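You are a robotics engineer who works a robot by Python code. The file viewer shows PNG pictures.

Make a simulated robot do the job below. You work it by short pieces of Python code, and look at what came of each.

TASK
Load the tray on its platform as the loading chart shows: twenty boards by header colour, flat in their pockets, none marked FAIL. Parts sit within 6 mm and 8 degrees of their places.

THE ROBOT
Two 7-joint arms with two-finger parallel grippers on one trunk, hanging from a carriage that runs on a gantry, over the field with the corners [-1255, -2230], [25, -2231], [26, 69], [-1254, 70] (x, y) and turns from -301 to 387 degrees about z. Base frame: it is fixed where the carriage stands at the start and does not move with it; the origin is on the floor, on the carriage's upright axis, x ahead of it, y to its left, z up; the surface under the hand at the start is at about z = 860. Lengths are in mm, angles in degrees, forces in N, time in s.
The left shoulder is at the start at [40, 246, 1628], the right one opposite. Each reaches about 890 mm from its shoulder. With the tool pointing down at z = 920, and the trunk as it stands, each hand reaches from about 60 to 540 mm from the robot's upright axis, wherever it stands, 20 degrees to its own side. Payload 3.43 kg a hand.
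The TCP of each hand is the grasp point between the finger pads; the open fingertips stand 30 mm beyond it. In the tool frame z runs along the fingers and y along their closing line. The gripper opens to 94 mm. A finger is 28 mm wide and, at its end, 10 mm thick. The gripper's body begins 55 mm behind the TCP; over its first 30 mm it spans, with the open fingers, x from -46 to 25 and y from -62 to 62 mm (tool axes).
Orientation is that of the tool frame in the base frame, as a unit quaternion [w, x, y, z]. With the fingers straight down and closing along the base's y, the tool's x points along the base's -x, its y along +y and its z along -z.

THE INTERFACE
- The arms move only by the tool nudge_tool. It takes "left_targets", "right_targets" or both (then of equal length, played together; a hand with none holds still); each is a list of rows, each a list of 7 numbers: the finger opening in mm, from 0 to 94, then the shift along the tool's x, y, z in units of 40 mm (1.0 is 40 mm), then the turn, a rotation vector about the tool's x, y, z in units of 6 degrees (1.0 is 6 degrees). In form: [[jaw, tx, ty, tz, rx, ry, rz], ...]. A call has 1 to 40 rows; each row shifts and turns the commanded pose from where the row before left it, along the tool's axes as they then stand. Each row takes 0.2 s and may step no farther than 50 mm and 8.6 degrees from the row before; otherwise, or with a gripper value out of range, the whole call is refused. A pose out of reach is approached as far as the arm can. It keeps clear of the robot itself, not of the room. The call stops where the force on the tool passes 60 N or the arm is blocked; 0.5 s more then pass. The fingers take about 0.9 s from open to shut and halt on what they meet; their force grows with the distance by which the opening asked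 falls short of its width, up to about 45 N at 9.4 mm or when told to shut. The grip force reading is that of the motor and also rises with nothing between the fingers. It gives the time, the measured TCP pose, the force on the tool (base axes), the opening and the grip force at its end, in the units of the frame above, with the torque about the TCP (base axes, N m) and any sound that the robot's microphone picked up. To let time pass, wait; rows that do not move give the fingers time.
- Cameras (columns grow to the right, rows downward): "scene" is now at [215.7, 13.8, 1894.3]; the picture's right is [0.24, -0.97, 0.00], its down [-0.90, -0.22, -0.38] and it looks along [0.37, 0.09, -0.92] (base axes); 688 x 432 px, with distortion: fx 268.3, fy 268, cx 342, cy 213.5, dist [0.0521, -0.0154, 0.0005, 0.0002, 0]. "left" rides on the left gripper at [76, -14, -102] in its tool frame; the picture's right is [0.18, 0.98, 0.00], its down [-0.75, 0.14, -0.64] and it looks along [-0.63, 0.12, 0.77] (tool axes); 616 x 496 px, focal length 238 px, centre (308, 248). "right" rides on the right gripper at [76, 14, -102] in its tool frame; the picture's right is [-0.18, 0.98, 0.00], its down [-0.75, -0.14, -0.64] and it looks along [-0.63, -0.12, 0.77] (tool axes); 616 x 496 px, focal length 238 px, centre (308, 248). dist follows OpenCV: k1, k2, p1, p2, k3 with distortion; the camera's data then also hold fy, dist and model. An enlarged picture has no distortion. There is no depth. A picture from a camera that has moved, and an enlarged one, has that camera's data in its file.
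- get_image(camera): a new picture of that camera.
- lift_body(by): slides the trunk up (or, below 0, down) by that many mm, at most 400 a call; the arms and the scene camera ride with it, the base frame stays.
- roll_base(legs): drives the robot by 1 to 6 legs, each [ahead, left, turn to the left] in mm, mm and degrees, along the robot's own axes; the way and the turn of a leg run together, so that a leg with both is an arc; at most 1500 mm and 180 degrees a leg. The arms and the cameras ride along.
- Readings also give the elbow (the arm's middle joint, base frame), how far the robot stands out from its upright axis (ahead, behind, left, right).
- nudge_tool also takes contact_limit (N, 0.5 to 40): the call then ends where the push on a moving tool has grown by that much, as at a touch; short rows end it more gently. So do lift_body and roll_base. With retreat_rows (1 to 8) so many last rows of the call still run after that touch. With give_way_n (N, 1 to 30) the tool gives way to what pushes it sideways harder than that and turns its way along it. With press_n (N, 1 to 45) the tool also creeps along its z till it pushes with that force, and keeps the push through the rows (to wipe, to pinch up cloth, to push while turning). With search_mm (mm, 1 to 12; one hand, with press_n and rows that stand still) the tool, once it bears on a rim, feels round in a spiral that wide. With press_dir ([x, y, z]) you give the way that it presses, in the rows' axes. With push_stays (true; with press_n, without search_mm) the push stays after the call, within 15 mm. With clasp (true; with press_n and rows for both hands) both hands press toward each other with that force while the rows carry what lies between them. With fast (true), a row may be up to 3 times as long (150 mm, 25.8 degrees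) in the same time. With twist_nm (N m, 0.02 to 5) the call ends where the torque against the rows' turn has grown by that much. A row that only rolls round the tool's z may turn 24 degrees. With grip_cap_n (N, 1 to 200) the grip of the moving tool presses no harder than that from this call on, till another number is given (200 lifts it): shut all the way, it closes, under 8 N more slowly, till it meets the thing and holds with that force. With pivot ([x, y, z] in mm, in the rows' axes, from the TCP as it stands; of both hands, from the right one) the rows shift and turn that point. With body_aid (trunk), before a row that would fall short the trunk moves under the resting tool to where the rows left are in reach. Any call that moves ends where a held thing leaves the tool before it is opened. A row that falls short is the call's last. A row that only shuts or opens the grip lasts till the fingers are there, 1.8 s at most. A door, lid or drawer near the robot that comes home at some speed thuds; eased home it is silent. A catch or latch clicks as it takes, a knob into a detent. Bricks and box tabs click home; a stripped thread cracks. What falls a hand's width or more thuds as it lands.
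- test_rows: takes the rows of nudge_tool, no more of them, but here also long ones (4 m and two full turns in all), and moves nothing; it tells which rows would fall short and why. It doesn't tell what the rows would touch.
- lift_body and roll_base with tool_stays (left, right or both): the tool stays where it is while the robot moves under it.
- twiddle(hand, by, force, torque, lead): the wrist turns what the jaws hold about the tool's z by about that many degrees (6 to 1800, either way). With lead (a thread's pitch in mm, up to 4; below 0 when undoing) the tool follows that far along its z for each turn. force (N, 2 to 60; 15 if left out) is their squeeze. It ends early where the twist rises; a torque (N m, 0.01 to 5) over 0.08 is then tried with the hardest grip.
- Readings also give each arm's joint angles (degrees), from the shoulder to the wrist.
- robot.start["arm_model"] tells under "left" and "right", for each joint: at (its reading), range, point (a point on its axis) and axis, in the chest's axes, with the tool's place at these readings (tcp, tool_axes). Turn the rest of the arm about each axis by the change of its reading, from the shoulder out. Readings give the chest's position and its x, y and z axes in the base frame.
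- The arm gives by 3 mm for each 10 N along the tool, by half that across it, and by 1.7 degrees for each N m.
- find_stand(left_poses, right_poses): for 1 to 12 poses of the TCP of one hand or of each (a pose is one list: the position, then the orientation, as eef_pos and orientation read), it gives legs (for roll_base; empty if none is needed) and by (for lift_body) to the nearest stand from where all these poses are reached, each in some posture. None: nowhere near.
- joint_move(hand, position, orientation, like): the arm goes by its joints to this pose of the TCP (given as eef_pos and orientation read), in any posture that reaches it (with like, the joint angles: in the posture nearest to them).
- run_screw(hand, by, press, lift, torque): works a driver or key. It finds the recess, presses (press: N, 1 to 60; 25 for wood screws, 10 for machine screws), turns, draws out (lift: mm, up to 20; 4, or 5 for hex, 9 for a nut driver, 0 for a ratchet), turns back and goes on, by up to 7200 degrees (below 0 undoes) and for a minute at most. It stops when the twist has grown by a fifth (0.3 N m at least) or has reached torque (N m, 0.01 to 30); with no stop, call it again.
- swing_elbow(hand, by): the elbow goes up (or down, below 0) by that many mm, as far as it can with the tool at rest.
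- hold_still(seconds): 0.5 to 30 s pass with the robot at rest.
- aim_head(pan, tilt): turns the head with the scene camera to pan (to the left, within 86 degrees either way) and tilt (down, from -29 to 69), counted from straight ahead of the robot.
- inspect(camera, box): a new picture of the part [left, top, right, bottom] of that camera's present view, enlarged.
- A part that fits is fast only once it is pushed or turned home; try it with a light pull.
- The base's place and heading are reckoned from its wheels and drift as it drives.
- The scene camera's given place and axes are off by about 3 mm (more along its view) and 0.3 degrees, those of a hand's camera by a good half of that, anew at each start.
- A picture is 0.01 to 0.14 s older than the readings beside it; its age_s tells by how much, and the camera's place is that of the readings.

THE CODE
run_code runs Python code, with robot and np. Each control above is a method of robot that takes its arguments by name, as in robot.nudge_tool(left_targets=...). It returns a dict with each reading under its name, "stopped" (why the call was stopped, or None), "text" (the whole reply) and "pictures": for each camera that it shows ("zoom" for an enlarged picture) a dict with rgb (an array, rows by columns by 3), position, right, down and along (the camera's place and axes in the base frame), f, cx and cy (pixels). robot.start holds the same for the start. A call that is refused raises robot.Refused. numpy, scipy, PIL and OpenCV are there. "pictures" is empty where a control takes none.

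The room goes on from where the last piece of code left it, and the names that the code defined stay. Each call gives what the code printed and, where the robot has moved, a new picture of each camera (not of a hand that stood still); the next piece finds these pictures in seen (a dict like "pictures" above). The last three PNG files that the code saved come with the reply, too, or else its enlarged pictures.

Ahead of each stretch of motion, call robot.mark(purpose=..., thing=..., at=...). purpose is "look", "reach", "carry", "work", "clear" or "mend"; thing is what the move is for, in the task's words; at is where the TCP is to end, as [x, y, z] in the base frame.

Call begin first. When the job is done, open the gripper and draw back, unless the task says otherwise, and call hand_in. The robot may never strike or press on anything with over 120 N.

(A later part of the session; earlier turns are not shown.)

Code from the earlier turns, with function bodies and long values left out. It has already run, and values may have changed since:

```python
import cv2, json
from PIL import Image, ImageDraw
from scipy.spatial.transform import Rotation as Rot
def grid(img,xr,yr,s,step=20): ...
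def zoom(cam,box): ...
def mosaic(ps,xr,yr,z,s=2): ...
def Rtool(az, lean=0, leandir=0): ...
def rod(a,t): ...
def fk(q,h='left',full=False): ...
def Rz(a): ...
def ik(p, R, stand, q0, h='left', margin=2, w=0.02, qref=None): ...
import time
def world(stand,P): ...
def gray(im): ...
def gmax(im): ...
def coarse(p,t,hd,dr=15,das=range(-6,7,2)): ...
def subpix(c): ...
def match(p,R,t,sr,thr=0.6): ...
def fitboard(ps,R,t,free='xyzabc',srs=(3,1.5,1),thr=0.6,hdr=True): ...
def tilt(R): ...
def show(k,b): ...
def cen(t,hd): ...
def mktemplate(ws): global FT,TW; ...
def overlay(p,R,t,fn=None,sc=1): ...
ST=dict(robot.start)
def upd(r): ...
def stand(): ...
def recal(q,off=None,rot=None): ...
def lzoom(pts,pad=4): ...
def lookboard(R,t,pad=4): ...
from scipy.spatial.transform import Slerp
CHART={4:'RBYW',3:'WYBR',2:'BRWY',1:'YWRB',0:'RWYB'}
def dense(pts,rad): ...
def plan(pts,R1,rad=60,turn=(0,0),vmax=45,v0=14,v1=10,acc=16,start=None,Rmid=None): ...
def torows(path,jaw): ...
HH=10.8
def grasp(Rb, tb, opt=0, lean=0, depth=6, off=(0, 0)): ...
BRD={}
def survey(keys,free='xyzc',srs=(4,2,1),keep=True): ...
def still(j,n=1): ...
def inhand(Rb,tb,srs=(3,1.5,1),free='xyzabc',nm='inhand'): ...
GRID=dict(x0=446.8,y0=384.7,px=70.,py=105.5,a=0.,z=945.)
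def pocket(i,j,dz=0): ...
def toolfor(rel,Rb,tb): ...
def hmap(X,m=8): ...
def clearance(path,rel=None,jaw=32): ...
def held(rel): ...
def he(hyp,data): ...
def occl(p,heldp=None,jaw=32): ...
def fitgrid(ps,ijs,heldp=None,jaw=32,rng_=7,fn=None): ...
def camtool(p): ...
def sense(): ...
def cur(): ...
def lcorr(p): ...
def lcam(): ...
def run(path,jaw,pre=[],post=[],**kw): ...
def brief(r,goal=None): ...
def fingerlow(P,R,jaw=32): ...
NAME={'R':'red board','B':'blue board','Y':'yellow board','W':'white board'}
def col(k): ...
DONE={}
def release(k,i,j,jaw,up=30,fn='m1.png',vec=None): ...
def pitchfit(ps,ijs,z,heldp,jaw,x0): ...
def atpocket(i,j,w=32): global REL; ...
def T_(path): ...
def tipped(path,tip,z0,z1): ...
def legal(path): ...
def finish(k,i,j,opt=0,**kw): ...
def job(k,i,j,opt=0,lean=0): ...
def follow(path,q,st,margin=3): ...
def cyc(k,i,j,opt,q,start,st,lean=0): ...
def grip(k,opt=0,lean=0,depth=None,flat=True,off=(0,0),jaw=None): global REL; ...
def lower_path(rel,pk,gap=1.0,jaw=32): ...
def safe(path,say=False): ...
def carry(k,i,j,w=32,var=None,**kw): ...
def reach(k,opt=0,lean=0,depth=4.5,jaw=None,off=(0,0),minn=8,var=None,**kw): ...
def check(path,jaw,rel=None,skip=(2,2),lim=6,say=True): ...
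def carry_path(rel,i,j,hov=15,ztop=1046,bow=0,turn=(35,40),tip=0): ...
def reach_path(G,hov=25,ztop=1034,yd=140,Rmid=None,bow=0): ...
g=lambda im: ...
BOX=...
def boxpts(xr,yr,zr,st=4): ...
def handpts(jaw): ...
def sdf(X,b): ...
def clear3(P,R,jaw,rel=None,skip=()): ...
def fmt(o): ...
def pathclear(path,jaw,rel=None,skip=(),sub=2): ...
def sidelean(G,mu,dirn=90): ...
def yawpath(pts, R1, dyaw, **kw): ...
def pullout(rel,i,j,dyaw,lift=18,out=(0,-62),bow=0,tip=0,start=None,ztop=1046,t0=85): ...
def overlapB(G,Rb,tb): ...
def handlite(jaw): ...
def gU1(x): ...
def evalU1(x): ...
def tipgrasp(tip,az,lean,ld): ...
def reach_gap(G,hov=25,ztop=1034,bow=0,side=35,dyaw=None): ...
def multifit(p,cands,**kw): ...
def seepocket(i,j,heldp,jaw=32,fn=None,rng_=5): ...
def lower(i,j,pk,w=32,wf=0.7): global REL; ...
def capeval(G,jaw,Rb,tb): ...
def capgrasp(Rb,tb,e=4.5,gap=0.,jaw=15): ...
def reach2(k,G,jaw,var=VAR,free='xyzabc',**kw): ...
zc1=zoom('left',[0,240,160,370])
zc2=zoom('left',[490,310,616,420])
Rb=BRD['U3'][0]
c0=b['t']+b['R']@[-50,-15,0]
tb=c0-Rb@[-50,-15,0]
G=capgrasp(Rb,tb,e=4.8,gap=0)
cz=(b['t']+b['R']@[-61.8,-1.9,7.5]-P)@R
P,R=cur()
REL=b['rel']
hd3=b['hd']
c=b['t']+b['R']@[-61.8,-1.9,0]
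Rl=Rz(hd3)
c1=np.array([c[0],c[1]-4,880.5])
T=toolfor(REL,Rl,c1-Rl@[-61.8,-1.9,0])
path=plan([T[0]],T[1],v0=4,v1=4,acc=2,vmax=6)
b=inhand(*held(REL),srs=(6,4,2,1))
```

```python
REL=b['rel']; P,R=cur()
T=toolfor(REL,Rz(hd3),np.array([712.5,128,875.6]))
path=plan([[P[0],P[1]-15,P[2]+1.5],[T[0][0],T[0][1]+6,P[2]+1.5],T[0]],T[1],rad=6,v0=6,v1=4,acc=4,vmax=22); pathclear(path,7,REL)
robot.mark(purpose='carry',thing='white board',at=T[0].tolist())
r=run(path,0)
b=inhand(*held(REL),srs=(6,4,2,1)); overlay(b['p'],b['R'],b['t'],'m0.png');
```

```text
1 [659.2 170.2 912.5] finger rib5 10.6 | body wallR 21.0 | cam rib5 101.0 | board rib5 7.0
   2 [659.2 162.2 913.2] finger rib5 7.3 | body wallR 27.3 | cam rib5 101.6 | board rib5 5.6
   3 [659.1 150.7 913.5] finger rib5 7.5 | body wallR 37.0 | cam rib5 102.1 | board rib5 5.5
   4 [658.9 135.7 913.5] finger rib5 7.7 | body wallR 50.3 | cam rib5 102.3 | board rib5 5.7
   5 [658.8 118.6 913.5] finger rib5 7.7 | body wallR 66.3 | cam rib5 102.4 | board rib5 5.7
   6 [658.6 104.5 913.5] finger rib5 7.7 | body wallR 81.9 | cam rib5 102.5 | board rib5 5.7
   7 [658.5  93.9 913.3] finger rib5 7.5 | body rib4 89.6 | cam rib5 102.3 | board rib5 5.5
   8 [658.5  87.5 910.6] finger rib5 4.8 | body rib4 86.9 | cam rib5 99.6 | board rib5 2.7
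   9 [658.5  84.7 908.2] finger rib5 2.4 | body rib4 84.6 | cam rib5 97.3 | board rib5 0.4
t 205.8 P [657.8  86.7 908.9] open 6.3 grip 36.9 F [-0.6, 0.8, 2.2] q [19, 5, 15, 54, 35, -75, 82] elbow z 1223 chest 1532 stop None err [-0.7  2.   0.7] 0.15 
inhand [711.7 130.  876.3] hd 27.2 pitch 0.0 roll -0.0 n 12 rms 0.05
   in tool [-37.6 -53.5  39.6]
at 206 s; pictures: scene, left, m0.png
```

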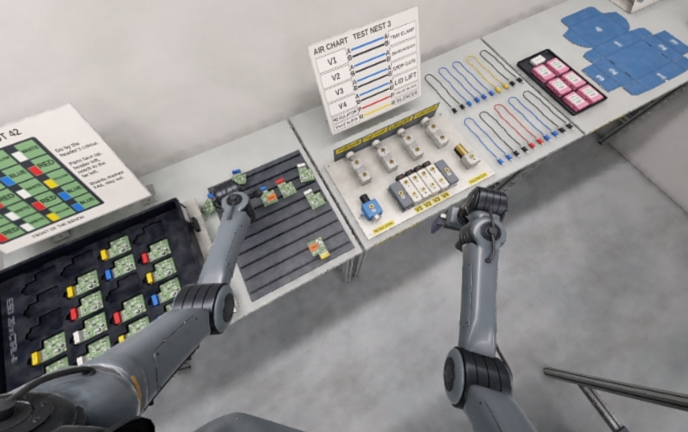

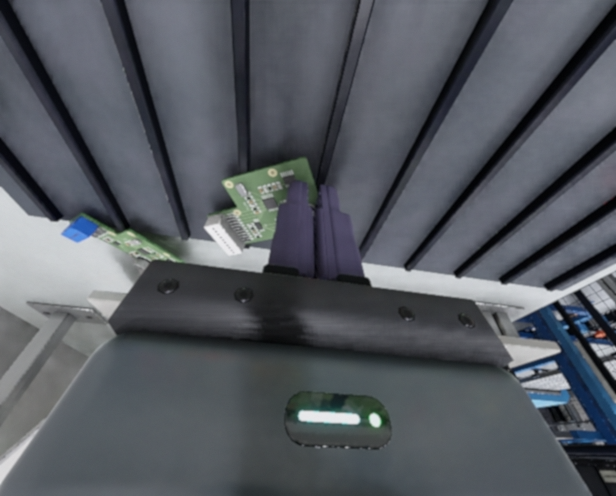

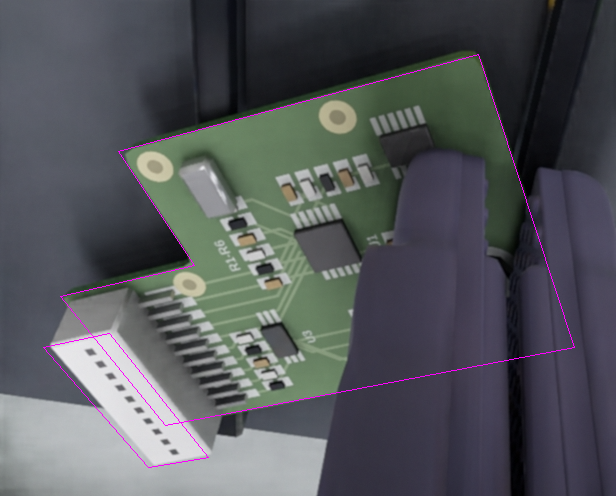

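```python
BRD['U3']=(Rz(b['hd']),b['t']+[0,0,-.8]); P,R=cur()
G=grasp(*BRD['U3'],0,0,5)
path=plan([P+[0,0,30],G[0]+[0,0,22]],G[1],rad=18,turn=(14,4),v0=8)
n=len(path)-1; jaws=[14,14]+[42]*(n-2); assert legal(path); print(T_(path))
robot.mark(purpose='reach',thing='white board',at=G[0].tolist())
r=run(path,jaws,pre=still(14))
p=lookboard(*BRD['U3'],8); b=fitboard([p],*BRD['U3'],srs=(6,3,1.5,1)); show('U3',b); assert b['n']>=12 and max(np.abs(tilt(b['R'])))<1.5
BRD['U3']=(b['R'],b['t'])
grip('U3'); finish('U3',2,1);
```

```text
every row is in reach
t 208.9 P [711.  127.9 930.6] open 41.9 grip 0.1 F [0.2, -0.1, 0.5] q [19, 12, 29, 55, -1, -78, 39] elbow z 1225 chest 1532 stop None err [-0.7 -2.1 -2.6] 0.17 
U3 [713.5 129.7 874.4] hd 29.3 pitch -0.2 roll -0.2 n 18 rms 0.03
t 210.9 P [715.2 131.  911.1] open 29.9 grip 25.6 F [-0.1, 0.8, 0.1] q [21, 13, 29, 48, 0, -73, 40] elbow z 1236 chest 1532 stop None err [1.7 1.3 0.9] 0.19 
inhand [714.5 130.8 875.2] hd 29.4 pitch -0.4 roll -0.2 n 17 rms 0.03
   in tool [ 0.7  0.1 35.9]
bow 0 tip 0 rows 14
t 214.2 P [588.9 494.8 996. ] open 29.9 grip 26.5 F [0.0, -0.3, -0.2] q [2, 12, 74, 79, 17, -92, 40] elbow z 1207 chest 1532 stop None err [-1.   0.9 -1.1] 0.26 
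inhand [588.6 494.3 960.2] hd 90.1 pitch -0.0 roll -0.2 n 17 rms 0.03
   in tool [ 0.7  0.1 35.8]
grid d [-0.14, -0.35, -0.7, -0.05] score 0.66 n 703
grid d [-0.01, -0.52, 0.52, 0.17] score 0.66 n 720
grid d [-0.0, -0.51, -2.77, 0.16] score 0.66 n 690
   board - pocket [-0.7  1.1 16.7]
board above floor at release 3.8
t 215.1 P [588.8 493.3 974.8] open 29.9 grip 25.7 F [-0.6, 0.4, -0.8] q [3, 12, 75, 76, 17, -88, 40] elbow z 1207 chest 1532 stop None err [-0.9 -0.5 -0.3] 0.22 
inhand [588.6 492.7 938.9] hd 90.1 pitch -0.1 roll -0.1 n 17 rms 0.03
   in tool [ 0.7  0.1 35.9]
grid d [-0.09, -0.7, -1.86, 0.2] score 0.62 n 527
grid d [-0.14, 0.43, -0.52, -0.02] score 0.61 n 536
grid d [0.02, -0.38, -3.37, 0.03] score 0.63 n 535
   in pocket [-1.  -0.4 -3.4] yaw 0.1
t 216.5 P [590.  493.4 997. ] open 39.8 grip 0.2 F [-0.3, -0.5, -0.1] q [2, 12, 74, 80, 18, -92, 40] elbow z 1205 chest 1532 stop None err [1.2 0.1 0.1] 0.13 
seated [589.3 492.9 936.8] hd 90.2 pitch -0.1 roll -0.1 n 18 rms 0.03
grid d [0.49, -0.36, 0.36, 0.09] score 0.67 n 742
grid d [0.49, -0.35, 2.17, 0.1] score 0.67 n 758
grid d [0.48, -0.36, -1.13, 0.1] score 0.67 n 735
   off [-0.7 -0.2 -7.7] yaw 0.2
at 217 s; pictures: scene, left, m2.png, m1.png
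```

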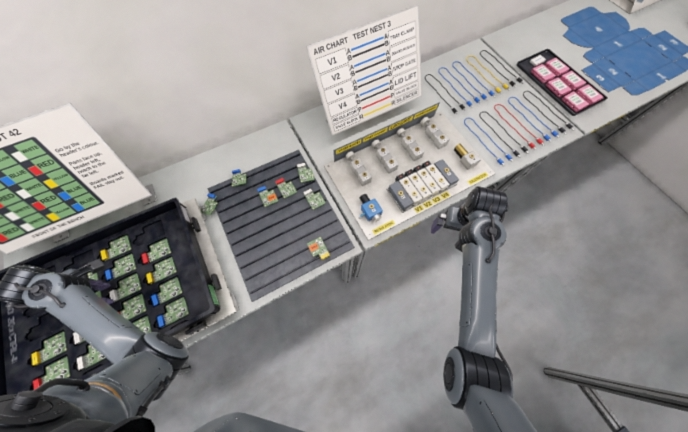

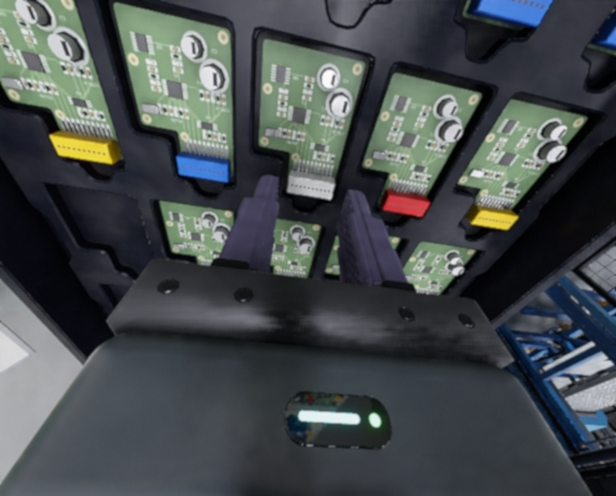

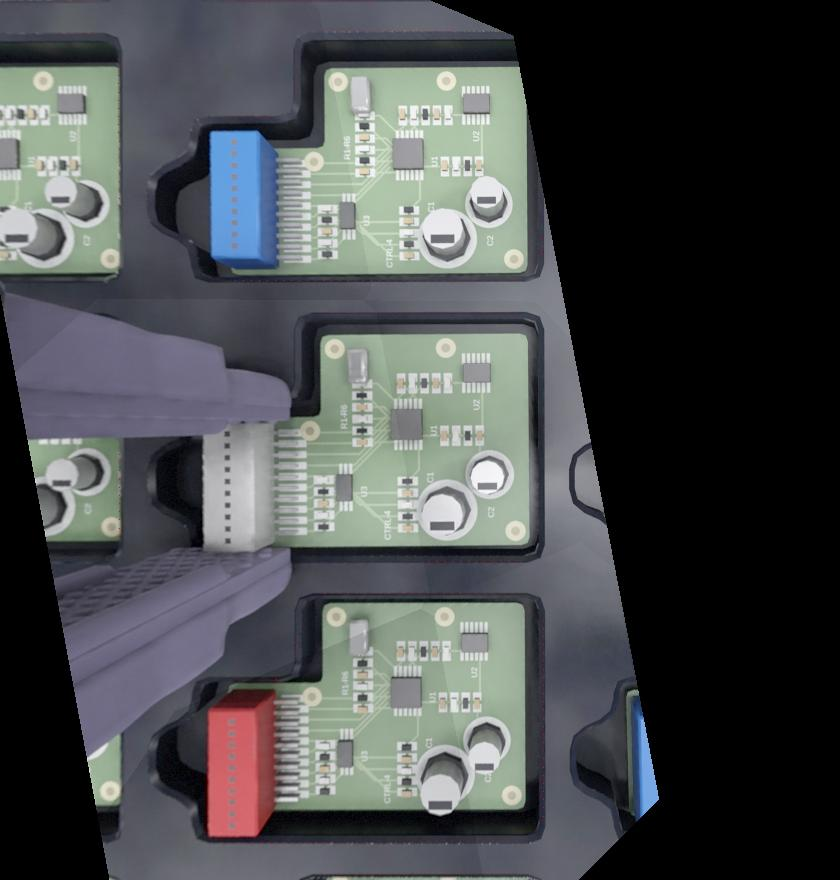

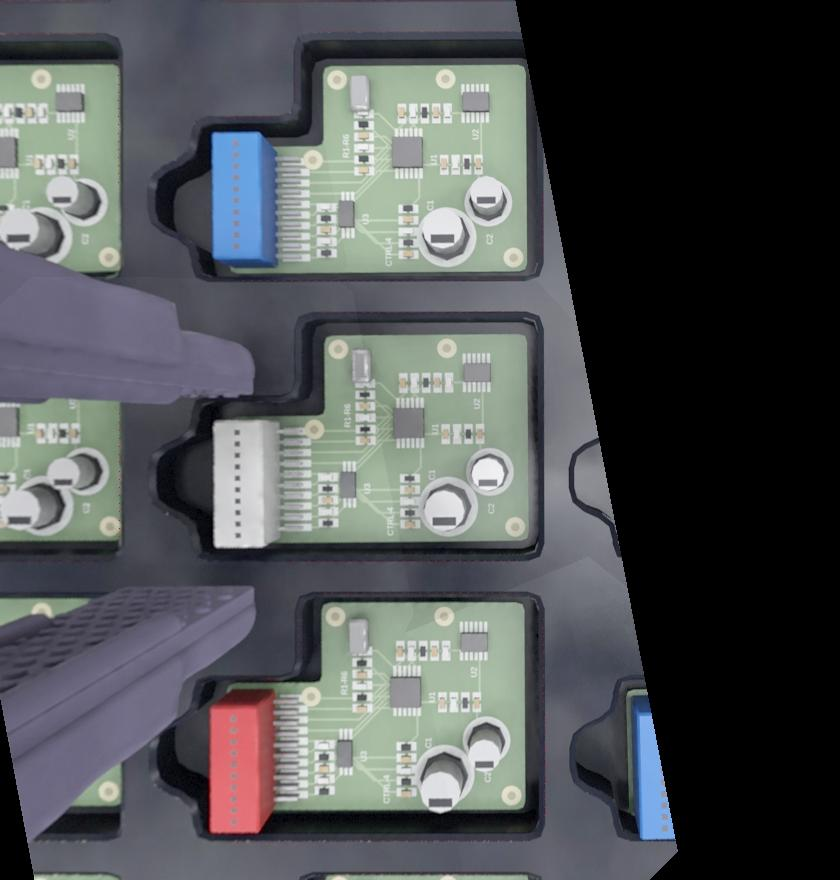

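```python
def graspA(Rb,tb,lean,d=None):
    # end grip; with a lean the pads' low corner sits at the header's inner edge
    if d is None: d=5+6*np.tan(np.radians(abs(lean)))*.9
    Rl=Rtool(0,lean,0); c,s=np.cos(np.radians(lean)),np.sin(np.radians(lean))
    ulow=-13.8 if lean==0 else -7.5
    tip=np.array([ulow+13.8*c,0,HH-d+13.8*s]); return tb+Rb@(tip-30*Rl[:,2]),Rb@Rl
st=stand()
def reachq(G,st):
    best=None
    for q0 in([40,20,10,45,5,-85,30],[20,55,55,45,15,-90,35]):
        q,e,a=ik(*G,st,np.array(q0,float),margin=3,w=.005)
        if best is None or e<best[1]-.1: best=(q,e)
    sh=world(st,np.array([40,246.2,0])); W=G[0]-190*G[1][:,2]
    return '%3d/%4d%s'%(np.linalg.norm(W-sh),best[0][5],' ' if best[1]<.7 else 'x')
for cz in(1300,1340,1380,1420):
    s2=st[:3]+(cz,); print('chest',cz)
    for k,ij in(('W3',(4,0)),('R1',(4,3)),('W2',(3,3)),('U4',(2,3)),('B0',(4,2))):
        s=''
        for ln in((15,20,25,30,35) if k=='B0' else (0,10,15,20,25)):
            G=graspA(*BRD[k],ln); rel=(G[1].T@BRD[k][0],G[1].T@(BRD[k][1]-G[0])); T=toolfor(rel,*pocket(*ij,-4))
            s+=' | %d: %s %s'%(ln,reachq(G,s2),reachq(T,s2))
        print(k,ij,s)
```

```text
chest 1300
W3 (4, 0)  | 0: 629/-101  555/-111x | 10: 608/ -97  547/-111x | 15: 597/ -95  543/-111x | 20: 587/ -93  541/-111x | 25: 578/ -91  540/-111x
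R1 (4, 3)  | 0: 658/ -97  717/ -81x | 10: 633/ -92  697/ -81  | 15: 620/ -90  685/ -83  | 20: 607/ -88  675/ -83  | 25: 596/ -85  665/ -83 
W2 (3, 3)  | 0: 735/ -74x 669/-100  | 10: 707/ -68x 647/ -97  | 15: 692/ -73  634/ -96  | 20: 677/ -73  623/ -94  | 25: 664/ -72  613/ -92 
U4 (2, 3)  | 0: 674/-100  625/-109  | 10: 653/ -99  601/-104  | 15: 642/ -98  587/-102  | 20: 632/ -97  575/-100  | 25: 623/ -96  564/ -97 
B0 (4, 2)  | 15: 733/ -74x 624/-100  | 20: 715/ -71x 615/ -99  | 25: 697/ -74  608/ -98  | 30: 679/ -75  602/ -97  | 35: 663/ -73  597/ -96 
chest 1340
W3 (4, 0)  | 0: 643/ -95  566/-111  | 10: 623/ -91  558/-111  | 15: 612/ -89  555/-111  | 20: 602/ -87  553/-111  | 25: 594/ -85  553/-111 
R1 (4, 3)  | 0: 671/ -90  726/ -77x | 10: 647/ -86  705/ -73x | 15: 634/ -84  694/ -76  | 20: 622/ -82  684/ -77  | 25: 611/ -79  675/ -77 
W2 (3, 3)  | 0: 747/ -69x 678/ -93  | 10: 720/ -63x 656/ -91  | 15: 705/ -60x 644/ -90  | 20: 691/ -66  633/ -88  | 25: 678/ -65  624/ -85 
U4 (2, 3)  | 0: 687/ -90  635/-103  | 10: 667/ -89  611/ -99  | 15: 657/ -89  598/ -96  | 20: 647/ -88  586/ -94  | 25: 638/ -86  576/ -92 
B0 (4, 2)  | 15: 746/ -69x 634/ -94  | 20: 727/ -66x 626/ -93  | 25: 710/ -63x 619/ -92  | 30: 693/ -67  614/ -91  | 35: 677/ -66  610/ -90 
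chest 1380
W3 (4, 0)  | 0: 659/ -89  580/-107  | 10: 639/ -85  572/-105  | 15: 629/ -83  569/-105  | 20: 620/ -81  568/-105  | 25: 612/ -79  568/-105 
R1 (4, 3)  | 0: 687/ -82  737/ -72x | 10: 663/ -80  716/ -68x | 15: 650/ -78  706/ -67x | 20: 639/ -76  696/ -69  | 25: 629/ -73  688/ -70 
W2 (3, 3)  | 0: 761/ -64x 690/ -86  | 10: 734/ -58x 668/ -85  | 15: 719/ -55x 657/ -84  | 20: 706/ -52x 646/ -82  | 25: 694/ -56  637/ -80 
U4 (2, 3)  | 0: 703/ -80  647/ -97  | 10: 684/ -79  624/ -93  | 15: 673/ -79  611/ -90  | 20: 664/ -77  600/ -84  | 25: 656/ -71  590/ -83 
B0 (4, 2)  | 15: 760/ -64x 646/ -88  | 20: 742/ -61x 639/ -87  | 25: 725/ -58x 633/ -86  | 30: 709/ -55x 628/ -84  | 35: 694/ -57  625/ -83 
chest 1420
W3 (4, 0)  | 0: 677/ -81  596/-101  | 10: 658/ -78  588/ -99  | 15: 648/ -76  586/ -99  | 20: 639/ -74  585/ -99  | 25: 633/ -72  585/ -99 
R1 (4, 3)  | 0: 704/ -67x 749/ -67x | 10: 681/ -72  730/ -63x | 15: 669/ -71  719/ -62x | 20: 658/ -68  710/ -60x | 25: 649/ -66  702/ -59 
W2 (3, 3)  | 0: 776/ -59x 703/ -73  | 10: 750/ -53x 682/ -78  | 15: 736/ -50x 671/ -77  | 20: 723/ -47x 661/ -76  | 25: 712/ -43x 653/ -74 
U4 (2, 3)  | 0: 720/ -74x 661/ -90  | 10: 702/ -71  639/ -86  | 15: 692/ -69  627/ -84  | 20: 683/ -67  616/ -80  | 25: 676/ -64  607/ -78 
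B0 (4, 2)  | 15: 776/ -59x 661/ -81  | 20: 759/ -56x 654/ -80  | 25: 742/ -53x 648/ -79  | 30: 726/ -49x 644/ -77  | 35: 712/ -45x 642/ -76
at 217 s; pictures: none, as the robot has not moved
```

```python
def tipS(path,tip,st,a=.12,b=.92):
    sh=world(st,np.array([40,246.,0])); X=np.array([p for p,_ in path]); s=np.r_[0,np.cumsum(np.linalg.norm(np.diff(X,axis=0),axis=1))]; s/=s[-1]
    out=[]
    for (P,R),u in zip(path,s):
        w=np.clip(min((u-a)/.25,(b+.08-u)/.28),0,1); w=w*w*(3-2*w); d=P-sh; d[2]=0; d/=np.linalg.norm(d)
        out.append((P,Rot.from_rotvec(np.array([d[1],-d[0],0])*np.radians(tip*w)).as_matrix()@R))
    return out
def refine(path):
    out=[path[0]]
    n=len(path); T=np.r_[0,np.cumsum([max(1,np.degrees(Rot.from_matrix(a[1].T@b_[1]).magnitude())/8.2) for a,b_ in zip(path[:-1],path[1:])])]
    m=int(np.ceil(T[-1]-1e-6)); tt=np.linspace(0,T[-1],m+1); X=np.array([p for p,_ in path]); S=Slerp(T,Rot.from_matrix([r for _,r in path]))
    return [(np.array([np.interp(t,T,X[:,k]) for k in range(3)]),S(min(t,T[-1])).as_matrix()) for t in tt]
def farcarry(rel,i,j,start,st,xm,tip,turn=(35,40),up=None,zt=1008):
    P,R=start; T=toolfor(rel,*pocket(i,j,17)); E=T[0]; ztop=zt+(E[2]-17-GRID['z'])+1.25*tip*.8
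    A=P+([-12,0,70] if up is None else up)
    pts=[A]+([[xm-.3*(xm-A[0]),min(120,A[1]+200),ztop]] if A[1]<60 else [[A[0],A[1],ztop]])+[[xm,280,ztop]]+([[E[0],E[1]-10,ztop]] if j==0 else [[.75*E[0]+.25*xm,E[1]-90,ztop]])+[E]
    return refine(tipS(plan(pts,T[1],rad=60,turn=turn,start=start,vmax=44),tip,st))
def farreach(G,start,st,xm,tip,turn=(10,40),hov=22,zt=1032,drop=0):
    P,R=start; E=G[0]-G[1][:,2]*hov+[0,0,drop]; A=E-G[1][:,2]*45
    pts=[[.8*P[0]+.2*xm,max(P[1]-90,320),zt]]+([[xm,270,zt]] if P[1]>480 else [])
    pts+=([[xm-.3*(xm-A[0]),140,zt]]+([A] if not drop else []) if E[1]<80 else [[A[0],min(A[1],150),zt]])+[E]
    return refine(tipS(plan(pts,G[1],rad=60,turn=turn,start=start,v0=18,vmax=44),tip,st,a=0))
def rate(path,q,st):
    qs=follow(path,q,st); z=(qs[:,6]>-80)&(qs[:,6]<25)
    return qs,dict(err=qs[:,7].max(),J6=qs[:,5].min(),zone=qs[z,5].min() if z.any() else 0,J2=qs[:,1].min(),J4=qs[:,3].min())
def good(m): return m['err']<1 and m['J6']>-108 and m['zone']>-96 and m['J2']>-13
def search(mk,q,st,xms,rel=None,jaw=32):
    for cost,xm,tip,turn in sorted([(tip*6+(xm-xms[0])*.7+(20 if turn[1]>100 else 0),xm,tip,turn) for xm in xms for tip in(0,5,10,15,20) for turn in((35,40),(35,250))]):
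        path=mk(xm,tip,turn); qs,m=rate(path,q,st)
        if good(m) and legal(path) and min(clearance(path,rel,jaw)[3:-2])>12: yield xm,tip,turn,path,qs,m
t=time.time()
q=np.array(ST['left_joint angles']); s0=cur(); stp=st
for k,ij,ln,cz in(('W3',(4,0),10,1400),('U4',(2,3),15,1400),('R1',(4,3),18,1300),('W2',(3,3),20,1300),('B0',(4,2),31,1300)):
    s2=st[:3]+(cz,); G=graspA(*BRD[k],ln); rel=(G[1].T@BRD[k][0],G[1].T@(BRD[k][1]-G[0])); dr=stp[3]-cz
    r1=next(search(lambda xm,tip,turn:farreach(G,s0,stp,xm,tip,turn,drop=dr),q,stp,(640,700,750,790)),None)
    if r1 is None: print(k,'no reach'); q=ik(*G,s2,[40,20,10,45,5,-85,30])[0]
    else: print(k,'reach',r1[:3],len(r1[3]),{a:round(v) for a,v in r1[5].items()}); q=ik(*G,s2,r1[4][-1,:7])[0]
    print('   pick',np.round(q))
    r2=next(search(lambda xm,tip,turn:farcarry(rel,*ij,G,s2,xm,tip,turn),q,s2,(700,750,790),rel),None)
    if r2 is None: print(k,'no carry'); break
    print(k,'carry',r2[:3],len(r2[3]),{a:round(v) for a,v in r2[5].items()}); q=r2[4][-1,:7]; s0=r2[3][-1]; stp=s2
    print('   place',ik(*toolfor(rel,*pocket(*ij,-4)),s2,q),round(time.time()-t))
```

```text
W3 reach (640, 0, (35, 40)) 19 {'err': 0, 'J6': -98, 'zone': 0, 'J2': 3, 'J4': 60}
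   pick [ 34.   3.  -9.  55.   3. -82.  47.]
W3 no carry
at 217 s; pictures: none, as the robot has not moved
```

```python
for xm,tip,turn in((700,10,(35,40)),(750,10,(35,40)),(790,10,(35,40)),(790,15,(35,250))):
    path=farcarry(rel,4,0,G,s2,xm,tip,turn); qs,m=rate(path,q,s2); print(xm,tip,m,legal(path),clearance(path,rel))
print(np.round(qs).astype(int))
```

```text
700 10 {'err': np.float64(0.04979860788499117), 'J6': np.float64(-111.99999999999999), 'zone': 0, 'J2': np.float64(2.822053437950259), 'J4': np.float64(55.48813170227301)} True [-11, 6, 35, 64, 79, 91, 102, 112, 118, 120, 99, 28, 26, 25, 25, 45, 21, 9]
750 10 {'err': np.float64(0.0015271808204029775), 'J6': np.float64(-111.43659760598585), 'zone': 0, 'J2': np.float64(2.822053437950259), 'J4': np.float64(55.48813170227301)} True [-11, 6, 36, 65, 79, 90, 101, 111, 118, 120, 99, 28, 26, 25, 26, 45, 21, 9]
790 10 {'err': np.float64(0.0014048675578147841), 'J6': np.float64(-110.46536983118425), 'zone': 0, 'J2': np.float64(2.822053437950259), 'J4': np.float64(55.48813170227301)} True [-11, 6, 37, 66, 79, 90, 100, 111, 117, 119, 99, 28, 26, 25, 25, 16, 21, 9]
790 15 {'err': np.float64(0.0013236582921499508), 'J6': np.float64(-110.26309352933752), 'zone': 0, 'J2': np.float64(2.822053437950259), 'J4': np.float64(55.48813170227301)} True [-11, 5, 33, 60, 75, 83, 90, 98, 107, 115, 122, 126, 129, 130, 92, 32, 31, 30, 31, 14, 21, 9]
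[[  34    3   -9   55    3  -82   47    0    0]
 [  33    3   -9   59    3  -85   47    0    0]
 [  32    4   -9   65    3  -90   47    0    0]
 [  31    5   -8   71    5  -96   49    0    0]
 [  30    8   -7   76    8  -99   52    0    0]
 [  27   10   -6   81   10  -99   55    0    0]
 [  25   12   -4   85   13  -98   59    0    0]
 [  24   14   -3   87   16  -98   62    0    0]
 [  23   16   -2   89   19  -98   66    0    0]
 [  22   18   -1   90   22  -99   69    0    0]
 [  22   20    1   90   24 -100   72    0    0]
 [  21   22    2   90   26 -102   75    0    0]
 [  20   24    4   90   29 -103   77    0    0]
 [  19   25    7   90   31 -104   80    0    0]
 [  18   27   11   89   33 -104   81    0    0]
 [  16   28   15   88   33 -104   80    0    0]
 [  14   29   20   88   32 -103   76    0    0]
 [  13   30   25   87   31 -104   73    0    0]
 [  10   31   29   87   30 -107   69    0    0]
 [   8   32   34   87   29 -110   65    0    0]
 [   6   31   38   84   28 -110   62    0    0]
 [   7   30   40   81   27 -107   61    0    0]
 [   7   29   40   80   27 -106   60    0    0]]
at 217 s; pictures: none, as the robot has not moved
```

```python
def good(m): return m['err']<1 and m['J6']>-110.5 and m['zone']>-96 and m['J2']>-13
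t=time.time()
q=np.array(ST['left_joint angles']); s0=cur(); stp=st
for k,ij,ln,cz in(('W3',(4,0),10,1412),('U4',(2,3),18,1412),('R1',(4,3),18,1300),('W2',(3,3),20,1300),('B0',(4,2),31,1300)):
    s2=st[:3]+(cz,); G=graspA(*BRD[k],ln); rel=(G[1].T@BRD[k][0],G[1].T@(BRD[k][1]-G[0])); dr=stp[3]-cz
    r1=next(search(lambda xm,tip,turn:farreach(G,s0,stp,xm,tip,turn,drop=dr),q,stp,(640,700,750,790)),None)
    if r1 is None: print(k,'no reach'); q=ik(*G,s2,[40,20,10,45,5,-85,30])[0]
    else: print(k,'reach',r1[:3],len(r1[3]),{a:round(v) for a,v in r1[5].items()}); q=ik(*G,s2,r1[4][-1,:7])[0]
    print('   pick',np.round(q))
    r2=next(search(lambda xm,tip,turn:farcarry(rel,*ij,G,s2,xm,tip,turn),q,s2,(700,750,790),rel),None)
    if r2 is None: print(k,'no carry'); break
    print(k,'carry',r2[:3],len(r2[3]),{a:round(v) for a,v in r2[5].items()}); q=r2[4][-1,:7]; s0=r2[3][-1]; stp=s2
    print('   place',ik(*toolfor(rel,*pocket(*ij,-4)),s2,q),round(time.time()-t))
pr=robot.get_image(camera='right')['pictures']['right']
xr=(200,480); yr=(-650,-250); grid(mosaic([pr],xr,yr,860,2),xr,yr,2).save('m0.png'); print(ST['right_eef_pos'])
```

```text
W3 reach (640, 0, (35, 40)) 19 {'err': 0, 'J6': -98, 'zone': 0, 'J2': 3, 'J4': 58}
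   pick [ 34.   3.  -9.  53.   3. -80.  47.]
W3 carry (700, 15, (35, 40)) 20 {'err': 0, 'J6': -110, 'zone': 0, 'J2': 3, 'J4': 53}
   place (array([   7.7,   26.9,   41.5,   76. ,   24.8, -100.4,   61.5]), np.float64(0.0005422351110806765), np.float64(4.9678935579719126e-05)) 5
U4 no reach
   pick [ 39.  33.  46.  21. -40. -67. -20.]
U4 no carry
[260.5, -485.9, 1040.0]
at 217 s; pictures: m0.png
```

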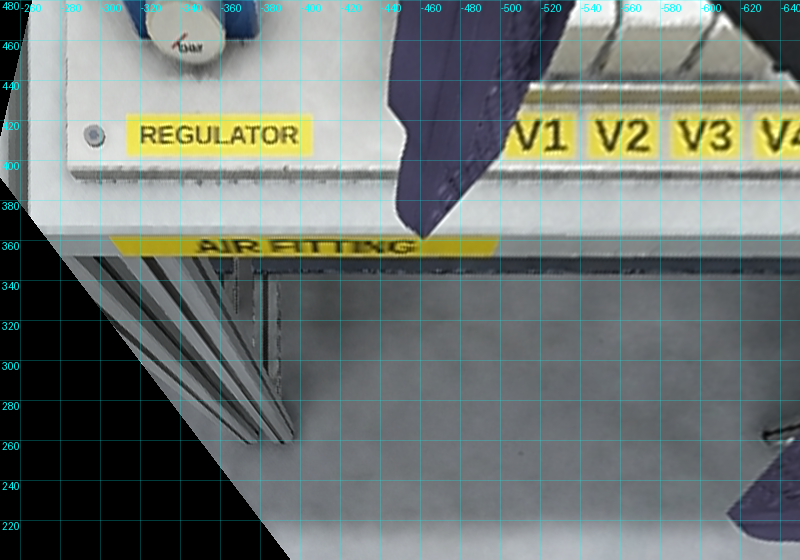

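```python
def pickpath(mk,xms,rel=None,jaw=32,n=6):
    q=np.array(ST['left_joint angles']); st=stand()
    for c,(xm,tip,turn,path,qs,m) in enumerate(search(mk,q,st,xms,rel,jaw)):
        t=T_(path); print('xm',xm,'tip',tip,turn,'rows',len(path)-1,{a:round(v) for a,v in m.items()},t)
        if t.startswith('every'): return path
        if c>=n: break
    raise RuntimeError('no path')
def measure(k,minn=8):
    R0,t0=BRD[k]; p=lookboard(R0,t0,8); b=fitboard([p],R0,t0,srs=(6,3,1.5,1)); show(k,b)
    overlay(p,*((b['R'],b['t']) if b else BRD[k]),'m0.png'); assert b and b['n']>=minn and b['rms']<.15
    BRD[k]=(b['R'],b['t']); return b
def gripG(k,G,jaw,w):
    global REL
    robot.mark(purpose='reach',thing=NAME[col(k)],at=G[0].tolist())
    path=plan([G[0]-G[1][:,2]*11,G[0]],G[1],rad=8,turn=(0,8),v0=12,v1=6,acc=8); t=T_(path); assert t.startswith('every'),t
    r=run(path,jaw,post=still(0),grip_cap_n=30)
    b=inhand(*BRD[k],srs=(4,2,1)); REL=b['rel']; overlay(b['p'],b['R'],b['t'],'m0.png')
    assert abs(r['left_opening']-w)<2.8 and b['n']>=7 and b['rms']<.15
    return b
G=graspA(*BRD['W3'],10); s0=cur(); st=stand(); dr=st[3]-1410
path=pickpath(lambda xm,tip,turn:farreach(G,s0,st,xm,tip,turn,drop=dr,hov=25),(640,700))
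robot.mark(purpose='reach',thing='white board',at=G[0].tolist()); run(path,42)
r=upd(robot.lift_body(by=-float(dr))); sense(); brief(r); print(r['right_eef_pos'],r['right_ft_force'])
measure('W3'); Rb,tb=BRD['W3']; gripG('W3',graspA(Rz(np.degrees(np.arctan2(Rb[1,0],Rb[0,0]))),tb,10),42,31);
```

```text
xm 640 tip 0 (35, 40) rows 18 {'err': 0, 'J6': -98, 'zone': 0, 'J2': 3, 'J4': 59} every row is in reach
t 220.5 P [ 659.2 -178.8 1054.3] open 41.7 grip 0.0 F [-1.0, 0.5, -1.2] q [34, 3, -9, 58, 1, -85, 49] elbow z 1268 chest 1532 stop None err [-1.4 -2.2 -3.3] 0.76 
t 222.5 P [ 660.3 -177.6  933.7] open 41.7 grip 0.1 F [0.0, 1.1, 0.0] q [34, 3, -9, 58, -2, -85, 51] elbow z 1144 chest 1411 stop None 
[261.5, -485.0, 918.1] [0.7, -0.4, 0.6]
W3 [ 663.8 -176.1  874.8] hd 1.1 pitch -0.2 roll -0.2 n 18 rms 0.04
t 224.6 P [ 664.  -174.8  911.3] open 29.9 grip 26.2 F [0.1, -0.4, -0.4] q [34, 4, -10, 54, -2, -80, 52] elbow z 1149 chest 1411 stop None err [-0.7  1.3 -0.3] 0.34 
inhand [ 662.6 -174.8  874.8] hd 1.4 pitch -0.1 roll -0.3 n 18 rms 0.04
   in tool [ 8.   0.1 35.6]
at 225 s; pictures: scene, right, left, m0.png
```

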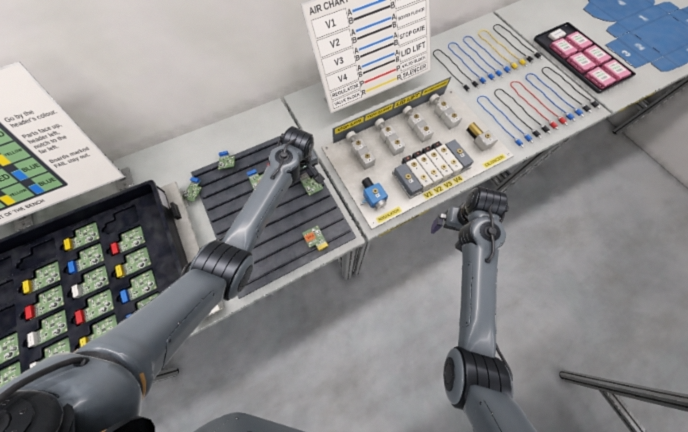

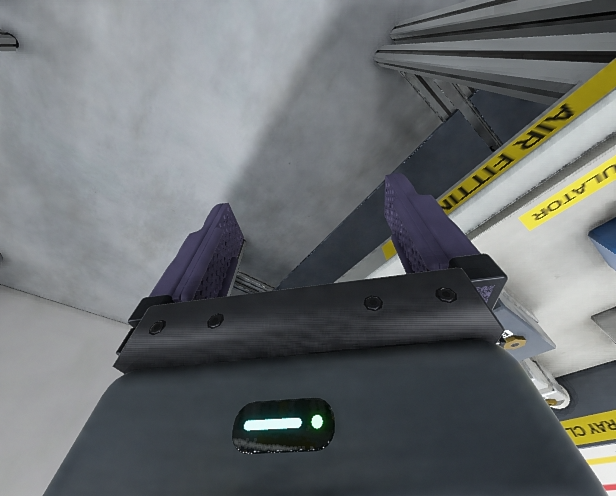

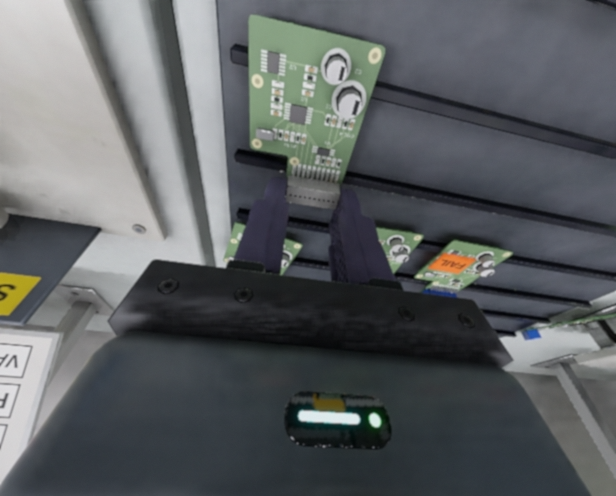

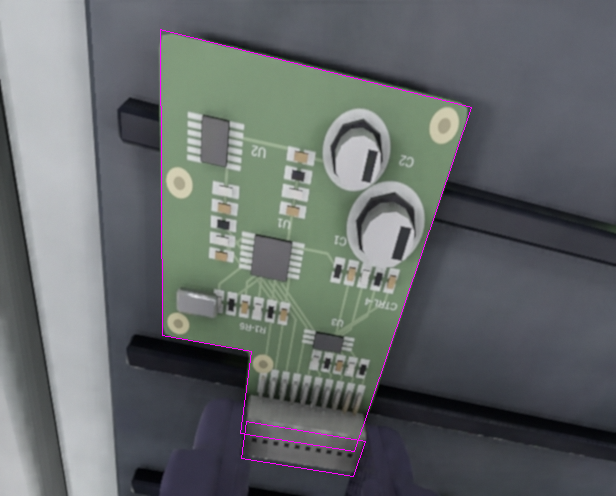

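```python
TRAYBOX=((393,797),(230,790),(850,986))
def armclear(q,st):
    pts=world(st,fk(q,full=True)[2]); sh,el,wr=pts[1],pts[3],pts[5]
    U_=np.array([sh+(el-sh)*s for s in np.linspace(0,1,8)]); F_=np.array([el+(wr-el)*s for s in np.linspace(0,1,10)])
    return min(min(sdf(el[None],b_).min()-65,sdf(U_,b_).min()-52,sdf(F_,b_).min()-48) for b_ in(TRAYBOX,BOX['chart'],((365,1000),(-1000,820),(0,925))))
def rate(path,q,st):
    qs=follow(path,q,st); z=(qs[:,6]>-80)&(qs[:,6]<25)
    return qs,dict(err=qs[:,7].max(),J6=qs[:,5].min(),zone=qs[z,5].min() if z.any() else 0,J2=qs[:,1].min(),J4=qs[:,3].min(),arm=min(armclear(x[:7],st) for x in qs))
def good(m): return m['err']<1 and m['J6']>-110.8 and m['zone']>-96 and m['J2']>-13 and m['arm']>15
def farfinish(k,i,j,w=32,xms=(700,750,790),up=None,wf=.7,zt=1008):
    assert CHART[i][3-j]==col(k) and (i,j) not in DONE
    s0=cur(); st=stand()
    path=pickpath(lambda xm,tip,turn:farcarry(REL,i,j,s0,st,xm,tip,turn,up=up,zt=zt),xms,REL,w)
    robot.mark(purpose='carry',thing=NAME[col(k)],at=(path[-1][0]-[0,0,23]).tolist()); r=run(path,0); assert r['stopped'] is None
    pk=atpocket(i,j,w); ok=lower(i,j,pk,w,wf); assert ok
    P,R=cur(); return release(k,i,j,w+8,vec=np.array([0,0,12.])-R[:,2]*11)
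farfinish('W3',4,0);
```

```text
xm 750 tip 5 (35, 40) rows 18 {'err': 0, 'J6': -110, 'zone': 0, 'J2': 4, 'J4': 54, 'arm': 65} every row is in reach
t 228.7 P [727.2 388.9 998.4] open 29.9 grip 26.3 F [0.1, -0.8, -0.1] q [7, 28, 41, 79, 23, -104, 64] elbow z 1128 chest 1411 stop None err [-3.2 -0.4  0.7] 0.35 
inhand [726.9 387.6 961.8] hd 90.3 pitch 0.3 roll 0.0 n 17 rms 0.04
   in tool [ 8.   0.1 35.6]
grid d [-0.72, 0.62, -0.42, 0.0] score 0.72 n 417
grid d [-0.51, 0.76, 1.05, 0.12] score 0.69 n 426
grid d [0.04, -0.55, -1.29, 0.31] score 0.70 n 414
   board - pocket [-2.5 -0.9 18.1]
board above floor at release 5.0
t 229.7 P [732.  390.  977.3] open 29.9 grip 26.3 F [0.2, 0.8, 0.2] q [8, 27, 42, 76, 23, -101, 63] elbow z 1124 chest 1411 stop None err [2.1 0.3 0. ] 0.38 
inhand [731.8 388.4 940.8] hd 89.9 pitch -0.3 roll -0.1 n 17 rms 0.05
   in tool [ 8.   0.1 35.6]
grid d [2.03, -0.71, -0.92, 0.29] score 0.60 n 328
grid d [0.59, -0.71, 0.03, -0.09] score 0.68 n 351
grid d [2.26, -0.98, -2.37, 0.02] score 0.59 n 318
   in pocket [ 1.1  1.2 -1.6] yaw -0.1
t 231.1 P [ 732.   387.  1001.6] open 39.8 grip 0.0 F [0.0, -0.6, 0.5] q [8, 28, 41, 79, 23, -104, 63] elbow z 1128 chest 1411 stop None err [-0.  -1.1  1.4] 0.14 
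seated [731.7 388.  937.6] hd 90.1 pitch 0.1 roll -0.1 n 18 rms 0.05
grid d [0.62, -1.39, 0.89, -0.05] score 0.70 n 499
grid d [0.45, -0.14, 1.87, 0.02] score 0.65 n 500
grid d [0.61, -1.39, -0.62, -0.06] score 0.70 n 495
   off [ 1.   1.5 -7.4] yaw 0.1
at 231 s; pictures: scene, left, m2.png, m1.png
```

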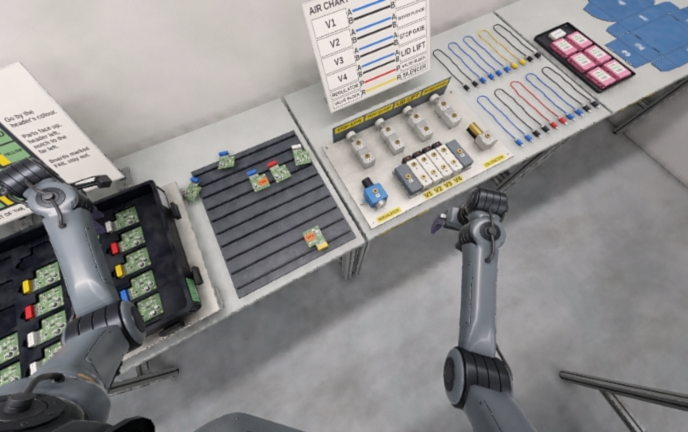

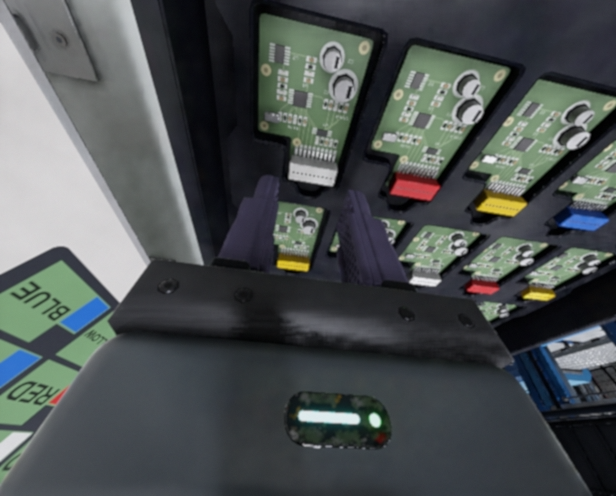

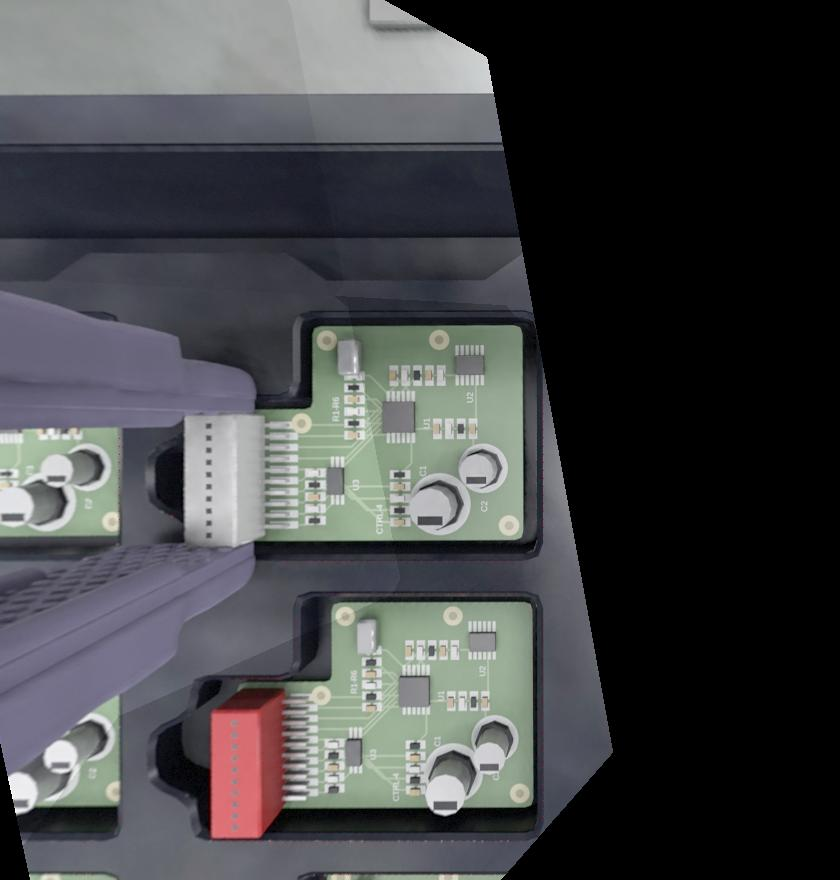

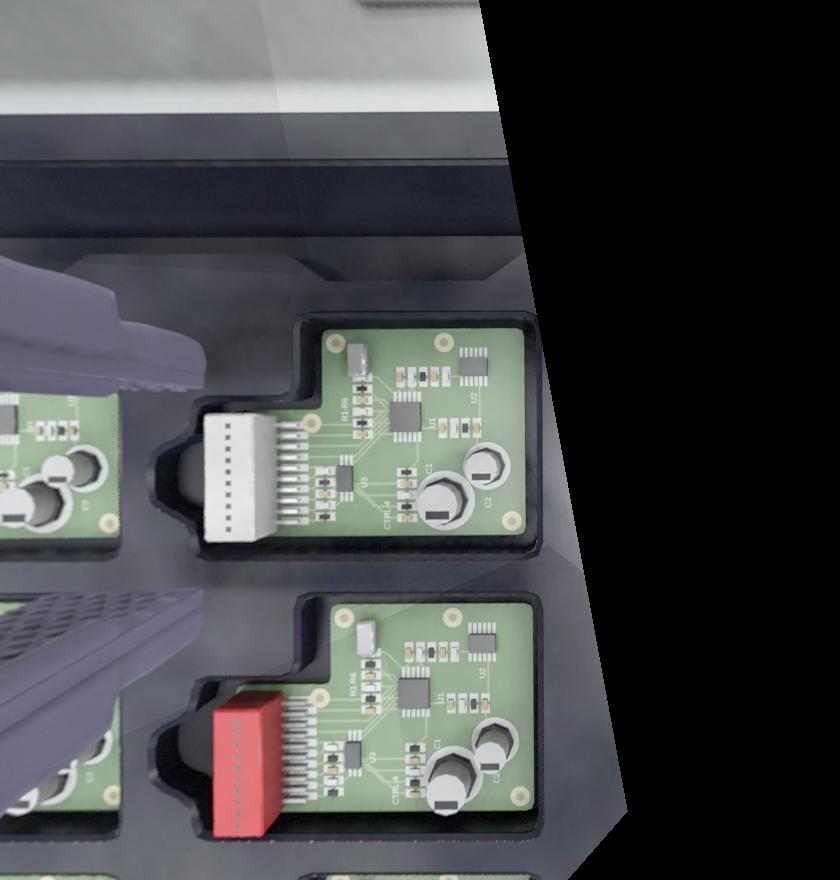

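```python
st=stand(); q=np.array(ST['left_joint angles']); s0=cur()
for ln in(12,16):
    G=grasp(*BRD['U4'],90,ln,7.3); rel=(G[1].T@BRD['U4'][0],G[1].T@(BRD['U4'][1]-G[0])); print(ln,G[0],G[1][:,2]*100,fmt(clear3(*G,22)),overlapB(G,*BRD['U4']))
    r1=next(search(lambda xm,tip,turn:farreach(G,s0,st,xm,tip,turn),q,st,(750,790)),None)
    if r1 is None:
        path=farreach(G,s0,st,790,10); qs,m=rate(path,q,st); print(m,clearance(path)); q1=qs[-1,:7]
    else: print('reach',r1[:3],len(r1[3]),{a:round(v) for a,v in r1[5].items()}); q1=r1[4][-1,:7]
    q1,e,a=ik(*G,st,q1); print('  pick',np.round(q1),e)
    r2=next(search(lambda xm,tip,turn:farcarry(rel,2,3,G,st,xm,tip,turn,up=np.array([8,-22,45])),q1,st,(700,750,790),rel,13),None)
    if r2 is None:
        path=farcarry(rel,2,3,G,st,790,10,up=np.array([8,-22,45])); qs,m=rate(path,q1,st); print(m,clearance(path,rel,13)); print(np.round(qs).astype(int)); q2=qs[-1,:7]
    else: print('carry',r2[:3],len(r2[3]),{a:round(v) for a,v in r2[5].items()}); q2=r2[4][-1,:7]
    print('  place',ik(*toolfor(rel,*pocket(2,3,-3)),st,q2))
```

```text
12 [821.5 153.5 907. ] [ -1.1  -4.6 -99.9] finger rib9 2.9,rib8 4.0 | body wallB 25.3,wallR 25.3 | cam wallR 95.7,wallB 96.1 [np.float64(119.0), np.float64(119.0)]
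reach (750, 0, (35, 250)) 16 {'err': 0, 'J6': -110, 'zone': 0, 'J2': 22, 'J4': 41, 'arm': 62}
  pick [ 39.  23.  31.  35.   5. -80.  41.] 0.002995727184243513
carry (790, 15, (35, 40)) 25 {'err': 0, 'J6': -111, 'zone': 0, 'J2': 22, 'J4': 29, 'arm': 80}
  place (array([  0.3,  56. ,  80.6,  24.5,  31.8, -88.8, 105.2]), np.float64(0.004498281146082132), np.float64(0.0009958555520737297))
16 [820.1 152.3 908. ] [  4.1   0.  -99.9] finger rib8 4.1,rib9 4.8 | body wallB 25.2,wallR 25.2 | cam wallR 100.8,wallB 101.7 [np.float64(95.0), np.float64(95.0)]
reach (750, 0, (35, 40)) 12 {'err': 0, 'J6': -109, 'zone': 0, 'J2': 21, 'J4': 47, 'arm': 78}
  pick [ 36.  22.  28.  41.   4. -80.  45.] 0.00217706892426205
{'err': np.float64(0.009569043241001834), 'J6': np.float64(-111.99999999999999), 'zone': 0, 'J2': np.float64(21.52988407493037), 'J4': np.float64(27.726400186679513), 'arm': np.float64(69.26948515919601)} [-59, -42, -11, 69, 67, 20, 22, 24, 24, 27, 31, 55, 55, 56, 56, 56, 55, 56, 54, 44, 27, 15, 9]
[[  36   22   28   41    4  -80   45    0    0]
 [  36   22   28   43    4  -82   45    0    0]
 [  36   22   26   47    5  -87   46    0    0]
 [  37   22   24   53    9  -93   50    0    0]
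 [  36   23   22   59   12 -100   54    0    0]
 [  32   25   23   68   16 -103   57    0    0]
 [  27   26   25   73   19 -104   60    0    0]
 [  23   27   27   76   22 -104   63    0    0]
 [  20   28   29   79   25 -105   67    0    0]
 [  17   30   31   79   28 -106   70    0    0]
 [  14   31   32   80   31 -108   74    0    0]
 [  11   33   34   81   33 -109   77    0    0]
 [   9   34   36   80   36 -110   80    0    0]
 [   6   35   39   80   38 -112   84    0    0]
 [   4   36   43   80   35 -112   90    0    0]
 [   2   35   48   80   30 -112   98    0    0]
 [   1   36   53   78   28 -112  104    0    0]
 [  -1   37   56   76   29 -112  107    0    0]
 [  -2   39   60   72   28 -112  111    0    0]
 [  -3   42   64   64   28 -112  113    0    0]
 [  -3   46   68   54   28 -109  114    0    0]
 [  -3   51   73   42   26 -104  116    0    0]
 [  -3   54   76   33   22  -98  116    0    0]
 [  -3   56   78   28   20  -95  117    0    0]]
  place (array([ -1.5,  58.3,  79.1,  20.3,  16.3, -89.9, 120.6]), np.float64(0.008563241137226554), np.float64(0.0021066049897541716))
at 231 s; pictures: none, as the robot has not moved
```

```python
G=grasp(*BRD['U4'],90,11,7.0); s0=cur(); st=stand()
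path=pickpath(lambda xm,tip,turn:farreach(G,s0,st,xm,tip,turn),(750,790))
cl=min(v[0][0] for P,R in path[1:] for v in clear3(P,R,24).values()); print(cl); assert cl>8
robot.mark(purpose='reach',thing='blue board',at=G[0].tolist()); run(path,23)
measure('U4'); G=grasp(*BRD['U4'],90,11,7.0); print(fmt(clear3(*G,23)))
gripG('U4',G,23,12)
s0=cur(); path=farcarry(REL,2,3,s0,st,790,15,up=np.array([10,-30,40])); pathclear(path[:7],12,REL,sub=3)
```

```text
xm 750 tip 5 (35, 250) rows 15 {'err': 0, 'J6': -107, 'zone': 0, 'J2': 20, 'J4': 40, 'arm': 66} every row is in reach
13.797236970376048
t 234.5 P [821.7 156.  927.5] open 22.9 grip 0.1 F [-0.5, 0.6, -0.9] q [39, 23, 32, 40, 8, -85, 38] elbow z 1190 chest 1411 stop None err [-0.7  0.8 -1.6] 0.41 
U4 [821.7 151.7 871. ] hd -48.1 pitch 1.7 roll -14.4 n 14 rms 0.03
finger rib9 2.8,rib8 5.3 | body wallB 25.4,wallR 25.4 | cam wallR 93.1,wallB 93.3
t 236.4 P [824.8 154.  906.1] open 11.1 grip 29.2 F [0.3, 0.1, -0.6] q [41, 24, 31, 32, 7, -79, 39] elbow z 1205 chest 1411 stop None err [ 1.3 -0.8 -1. ] 0.52 
inhand [822.8 150.2 870.3] hd -48.1 pitch 1.3 roll -14.4 n 16 rms 0.04
   in tool [ 2.1 -0.6 36. ]
   1 [827.4 146.  917.5] finger rib9 5.6 | body wallR 29.6 | cam wallR 97.5 | board rib9 -1.2
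   2 [831.5 133.8 942.7] finger rib9 21.5 | body wallB 39.0 | cam wallB 109.3 | board plat 6.6
   3 [834.2 125.6 981.2] finger rib9 50.9 | body wallB 52.9 | cam wallR 130.6 | board plat 12.4
   4 [ 833.7  127.7 1022.1] finger plat 80.2 | body wallB 78.4 | cam wallB 158.0 | board wallB 48.7
   5 [ 826.7  152.  1050.2] finger wallB 73.2 | body wallB 104.2 | cam wallB 177.6 | board wallR 38.0
   6 [ 817.4  184.5 1057.8] finger wallB 51.7 | body chart 84.1 | cam wallR 171.1 | board wallR 24.8
at 236 s; pictures: scene, left, m0.png
```

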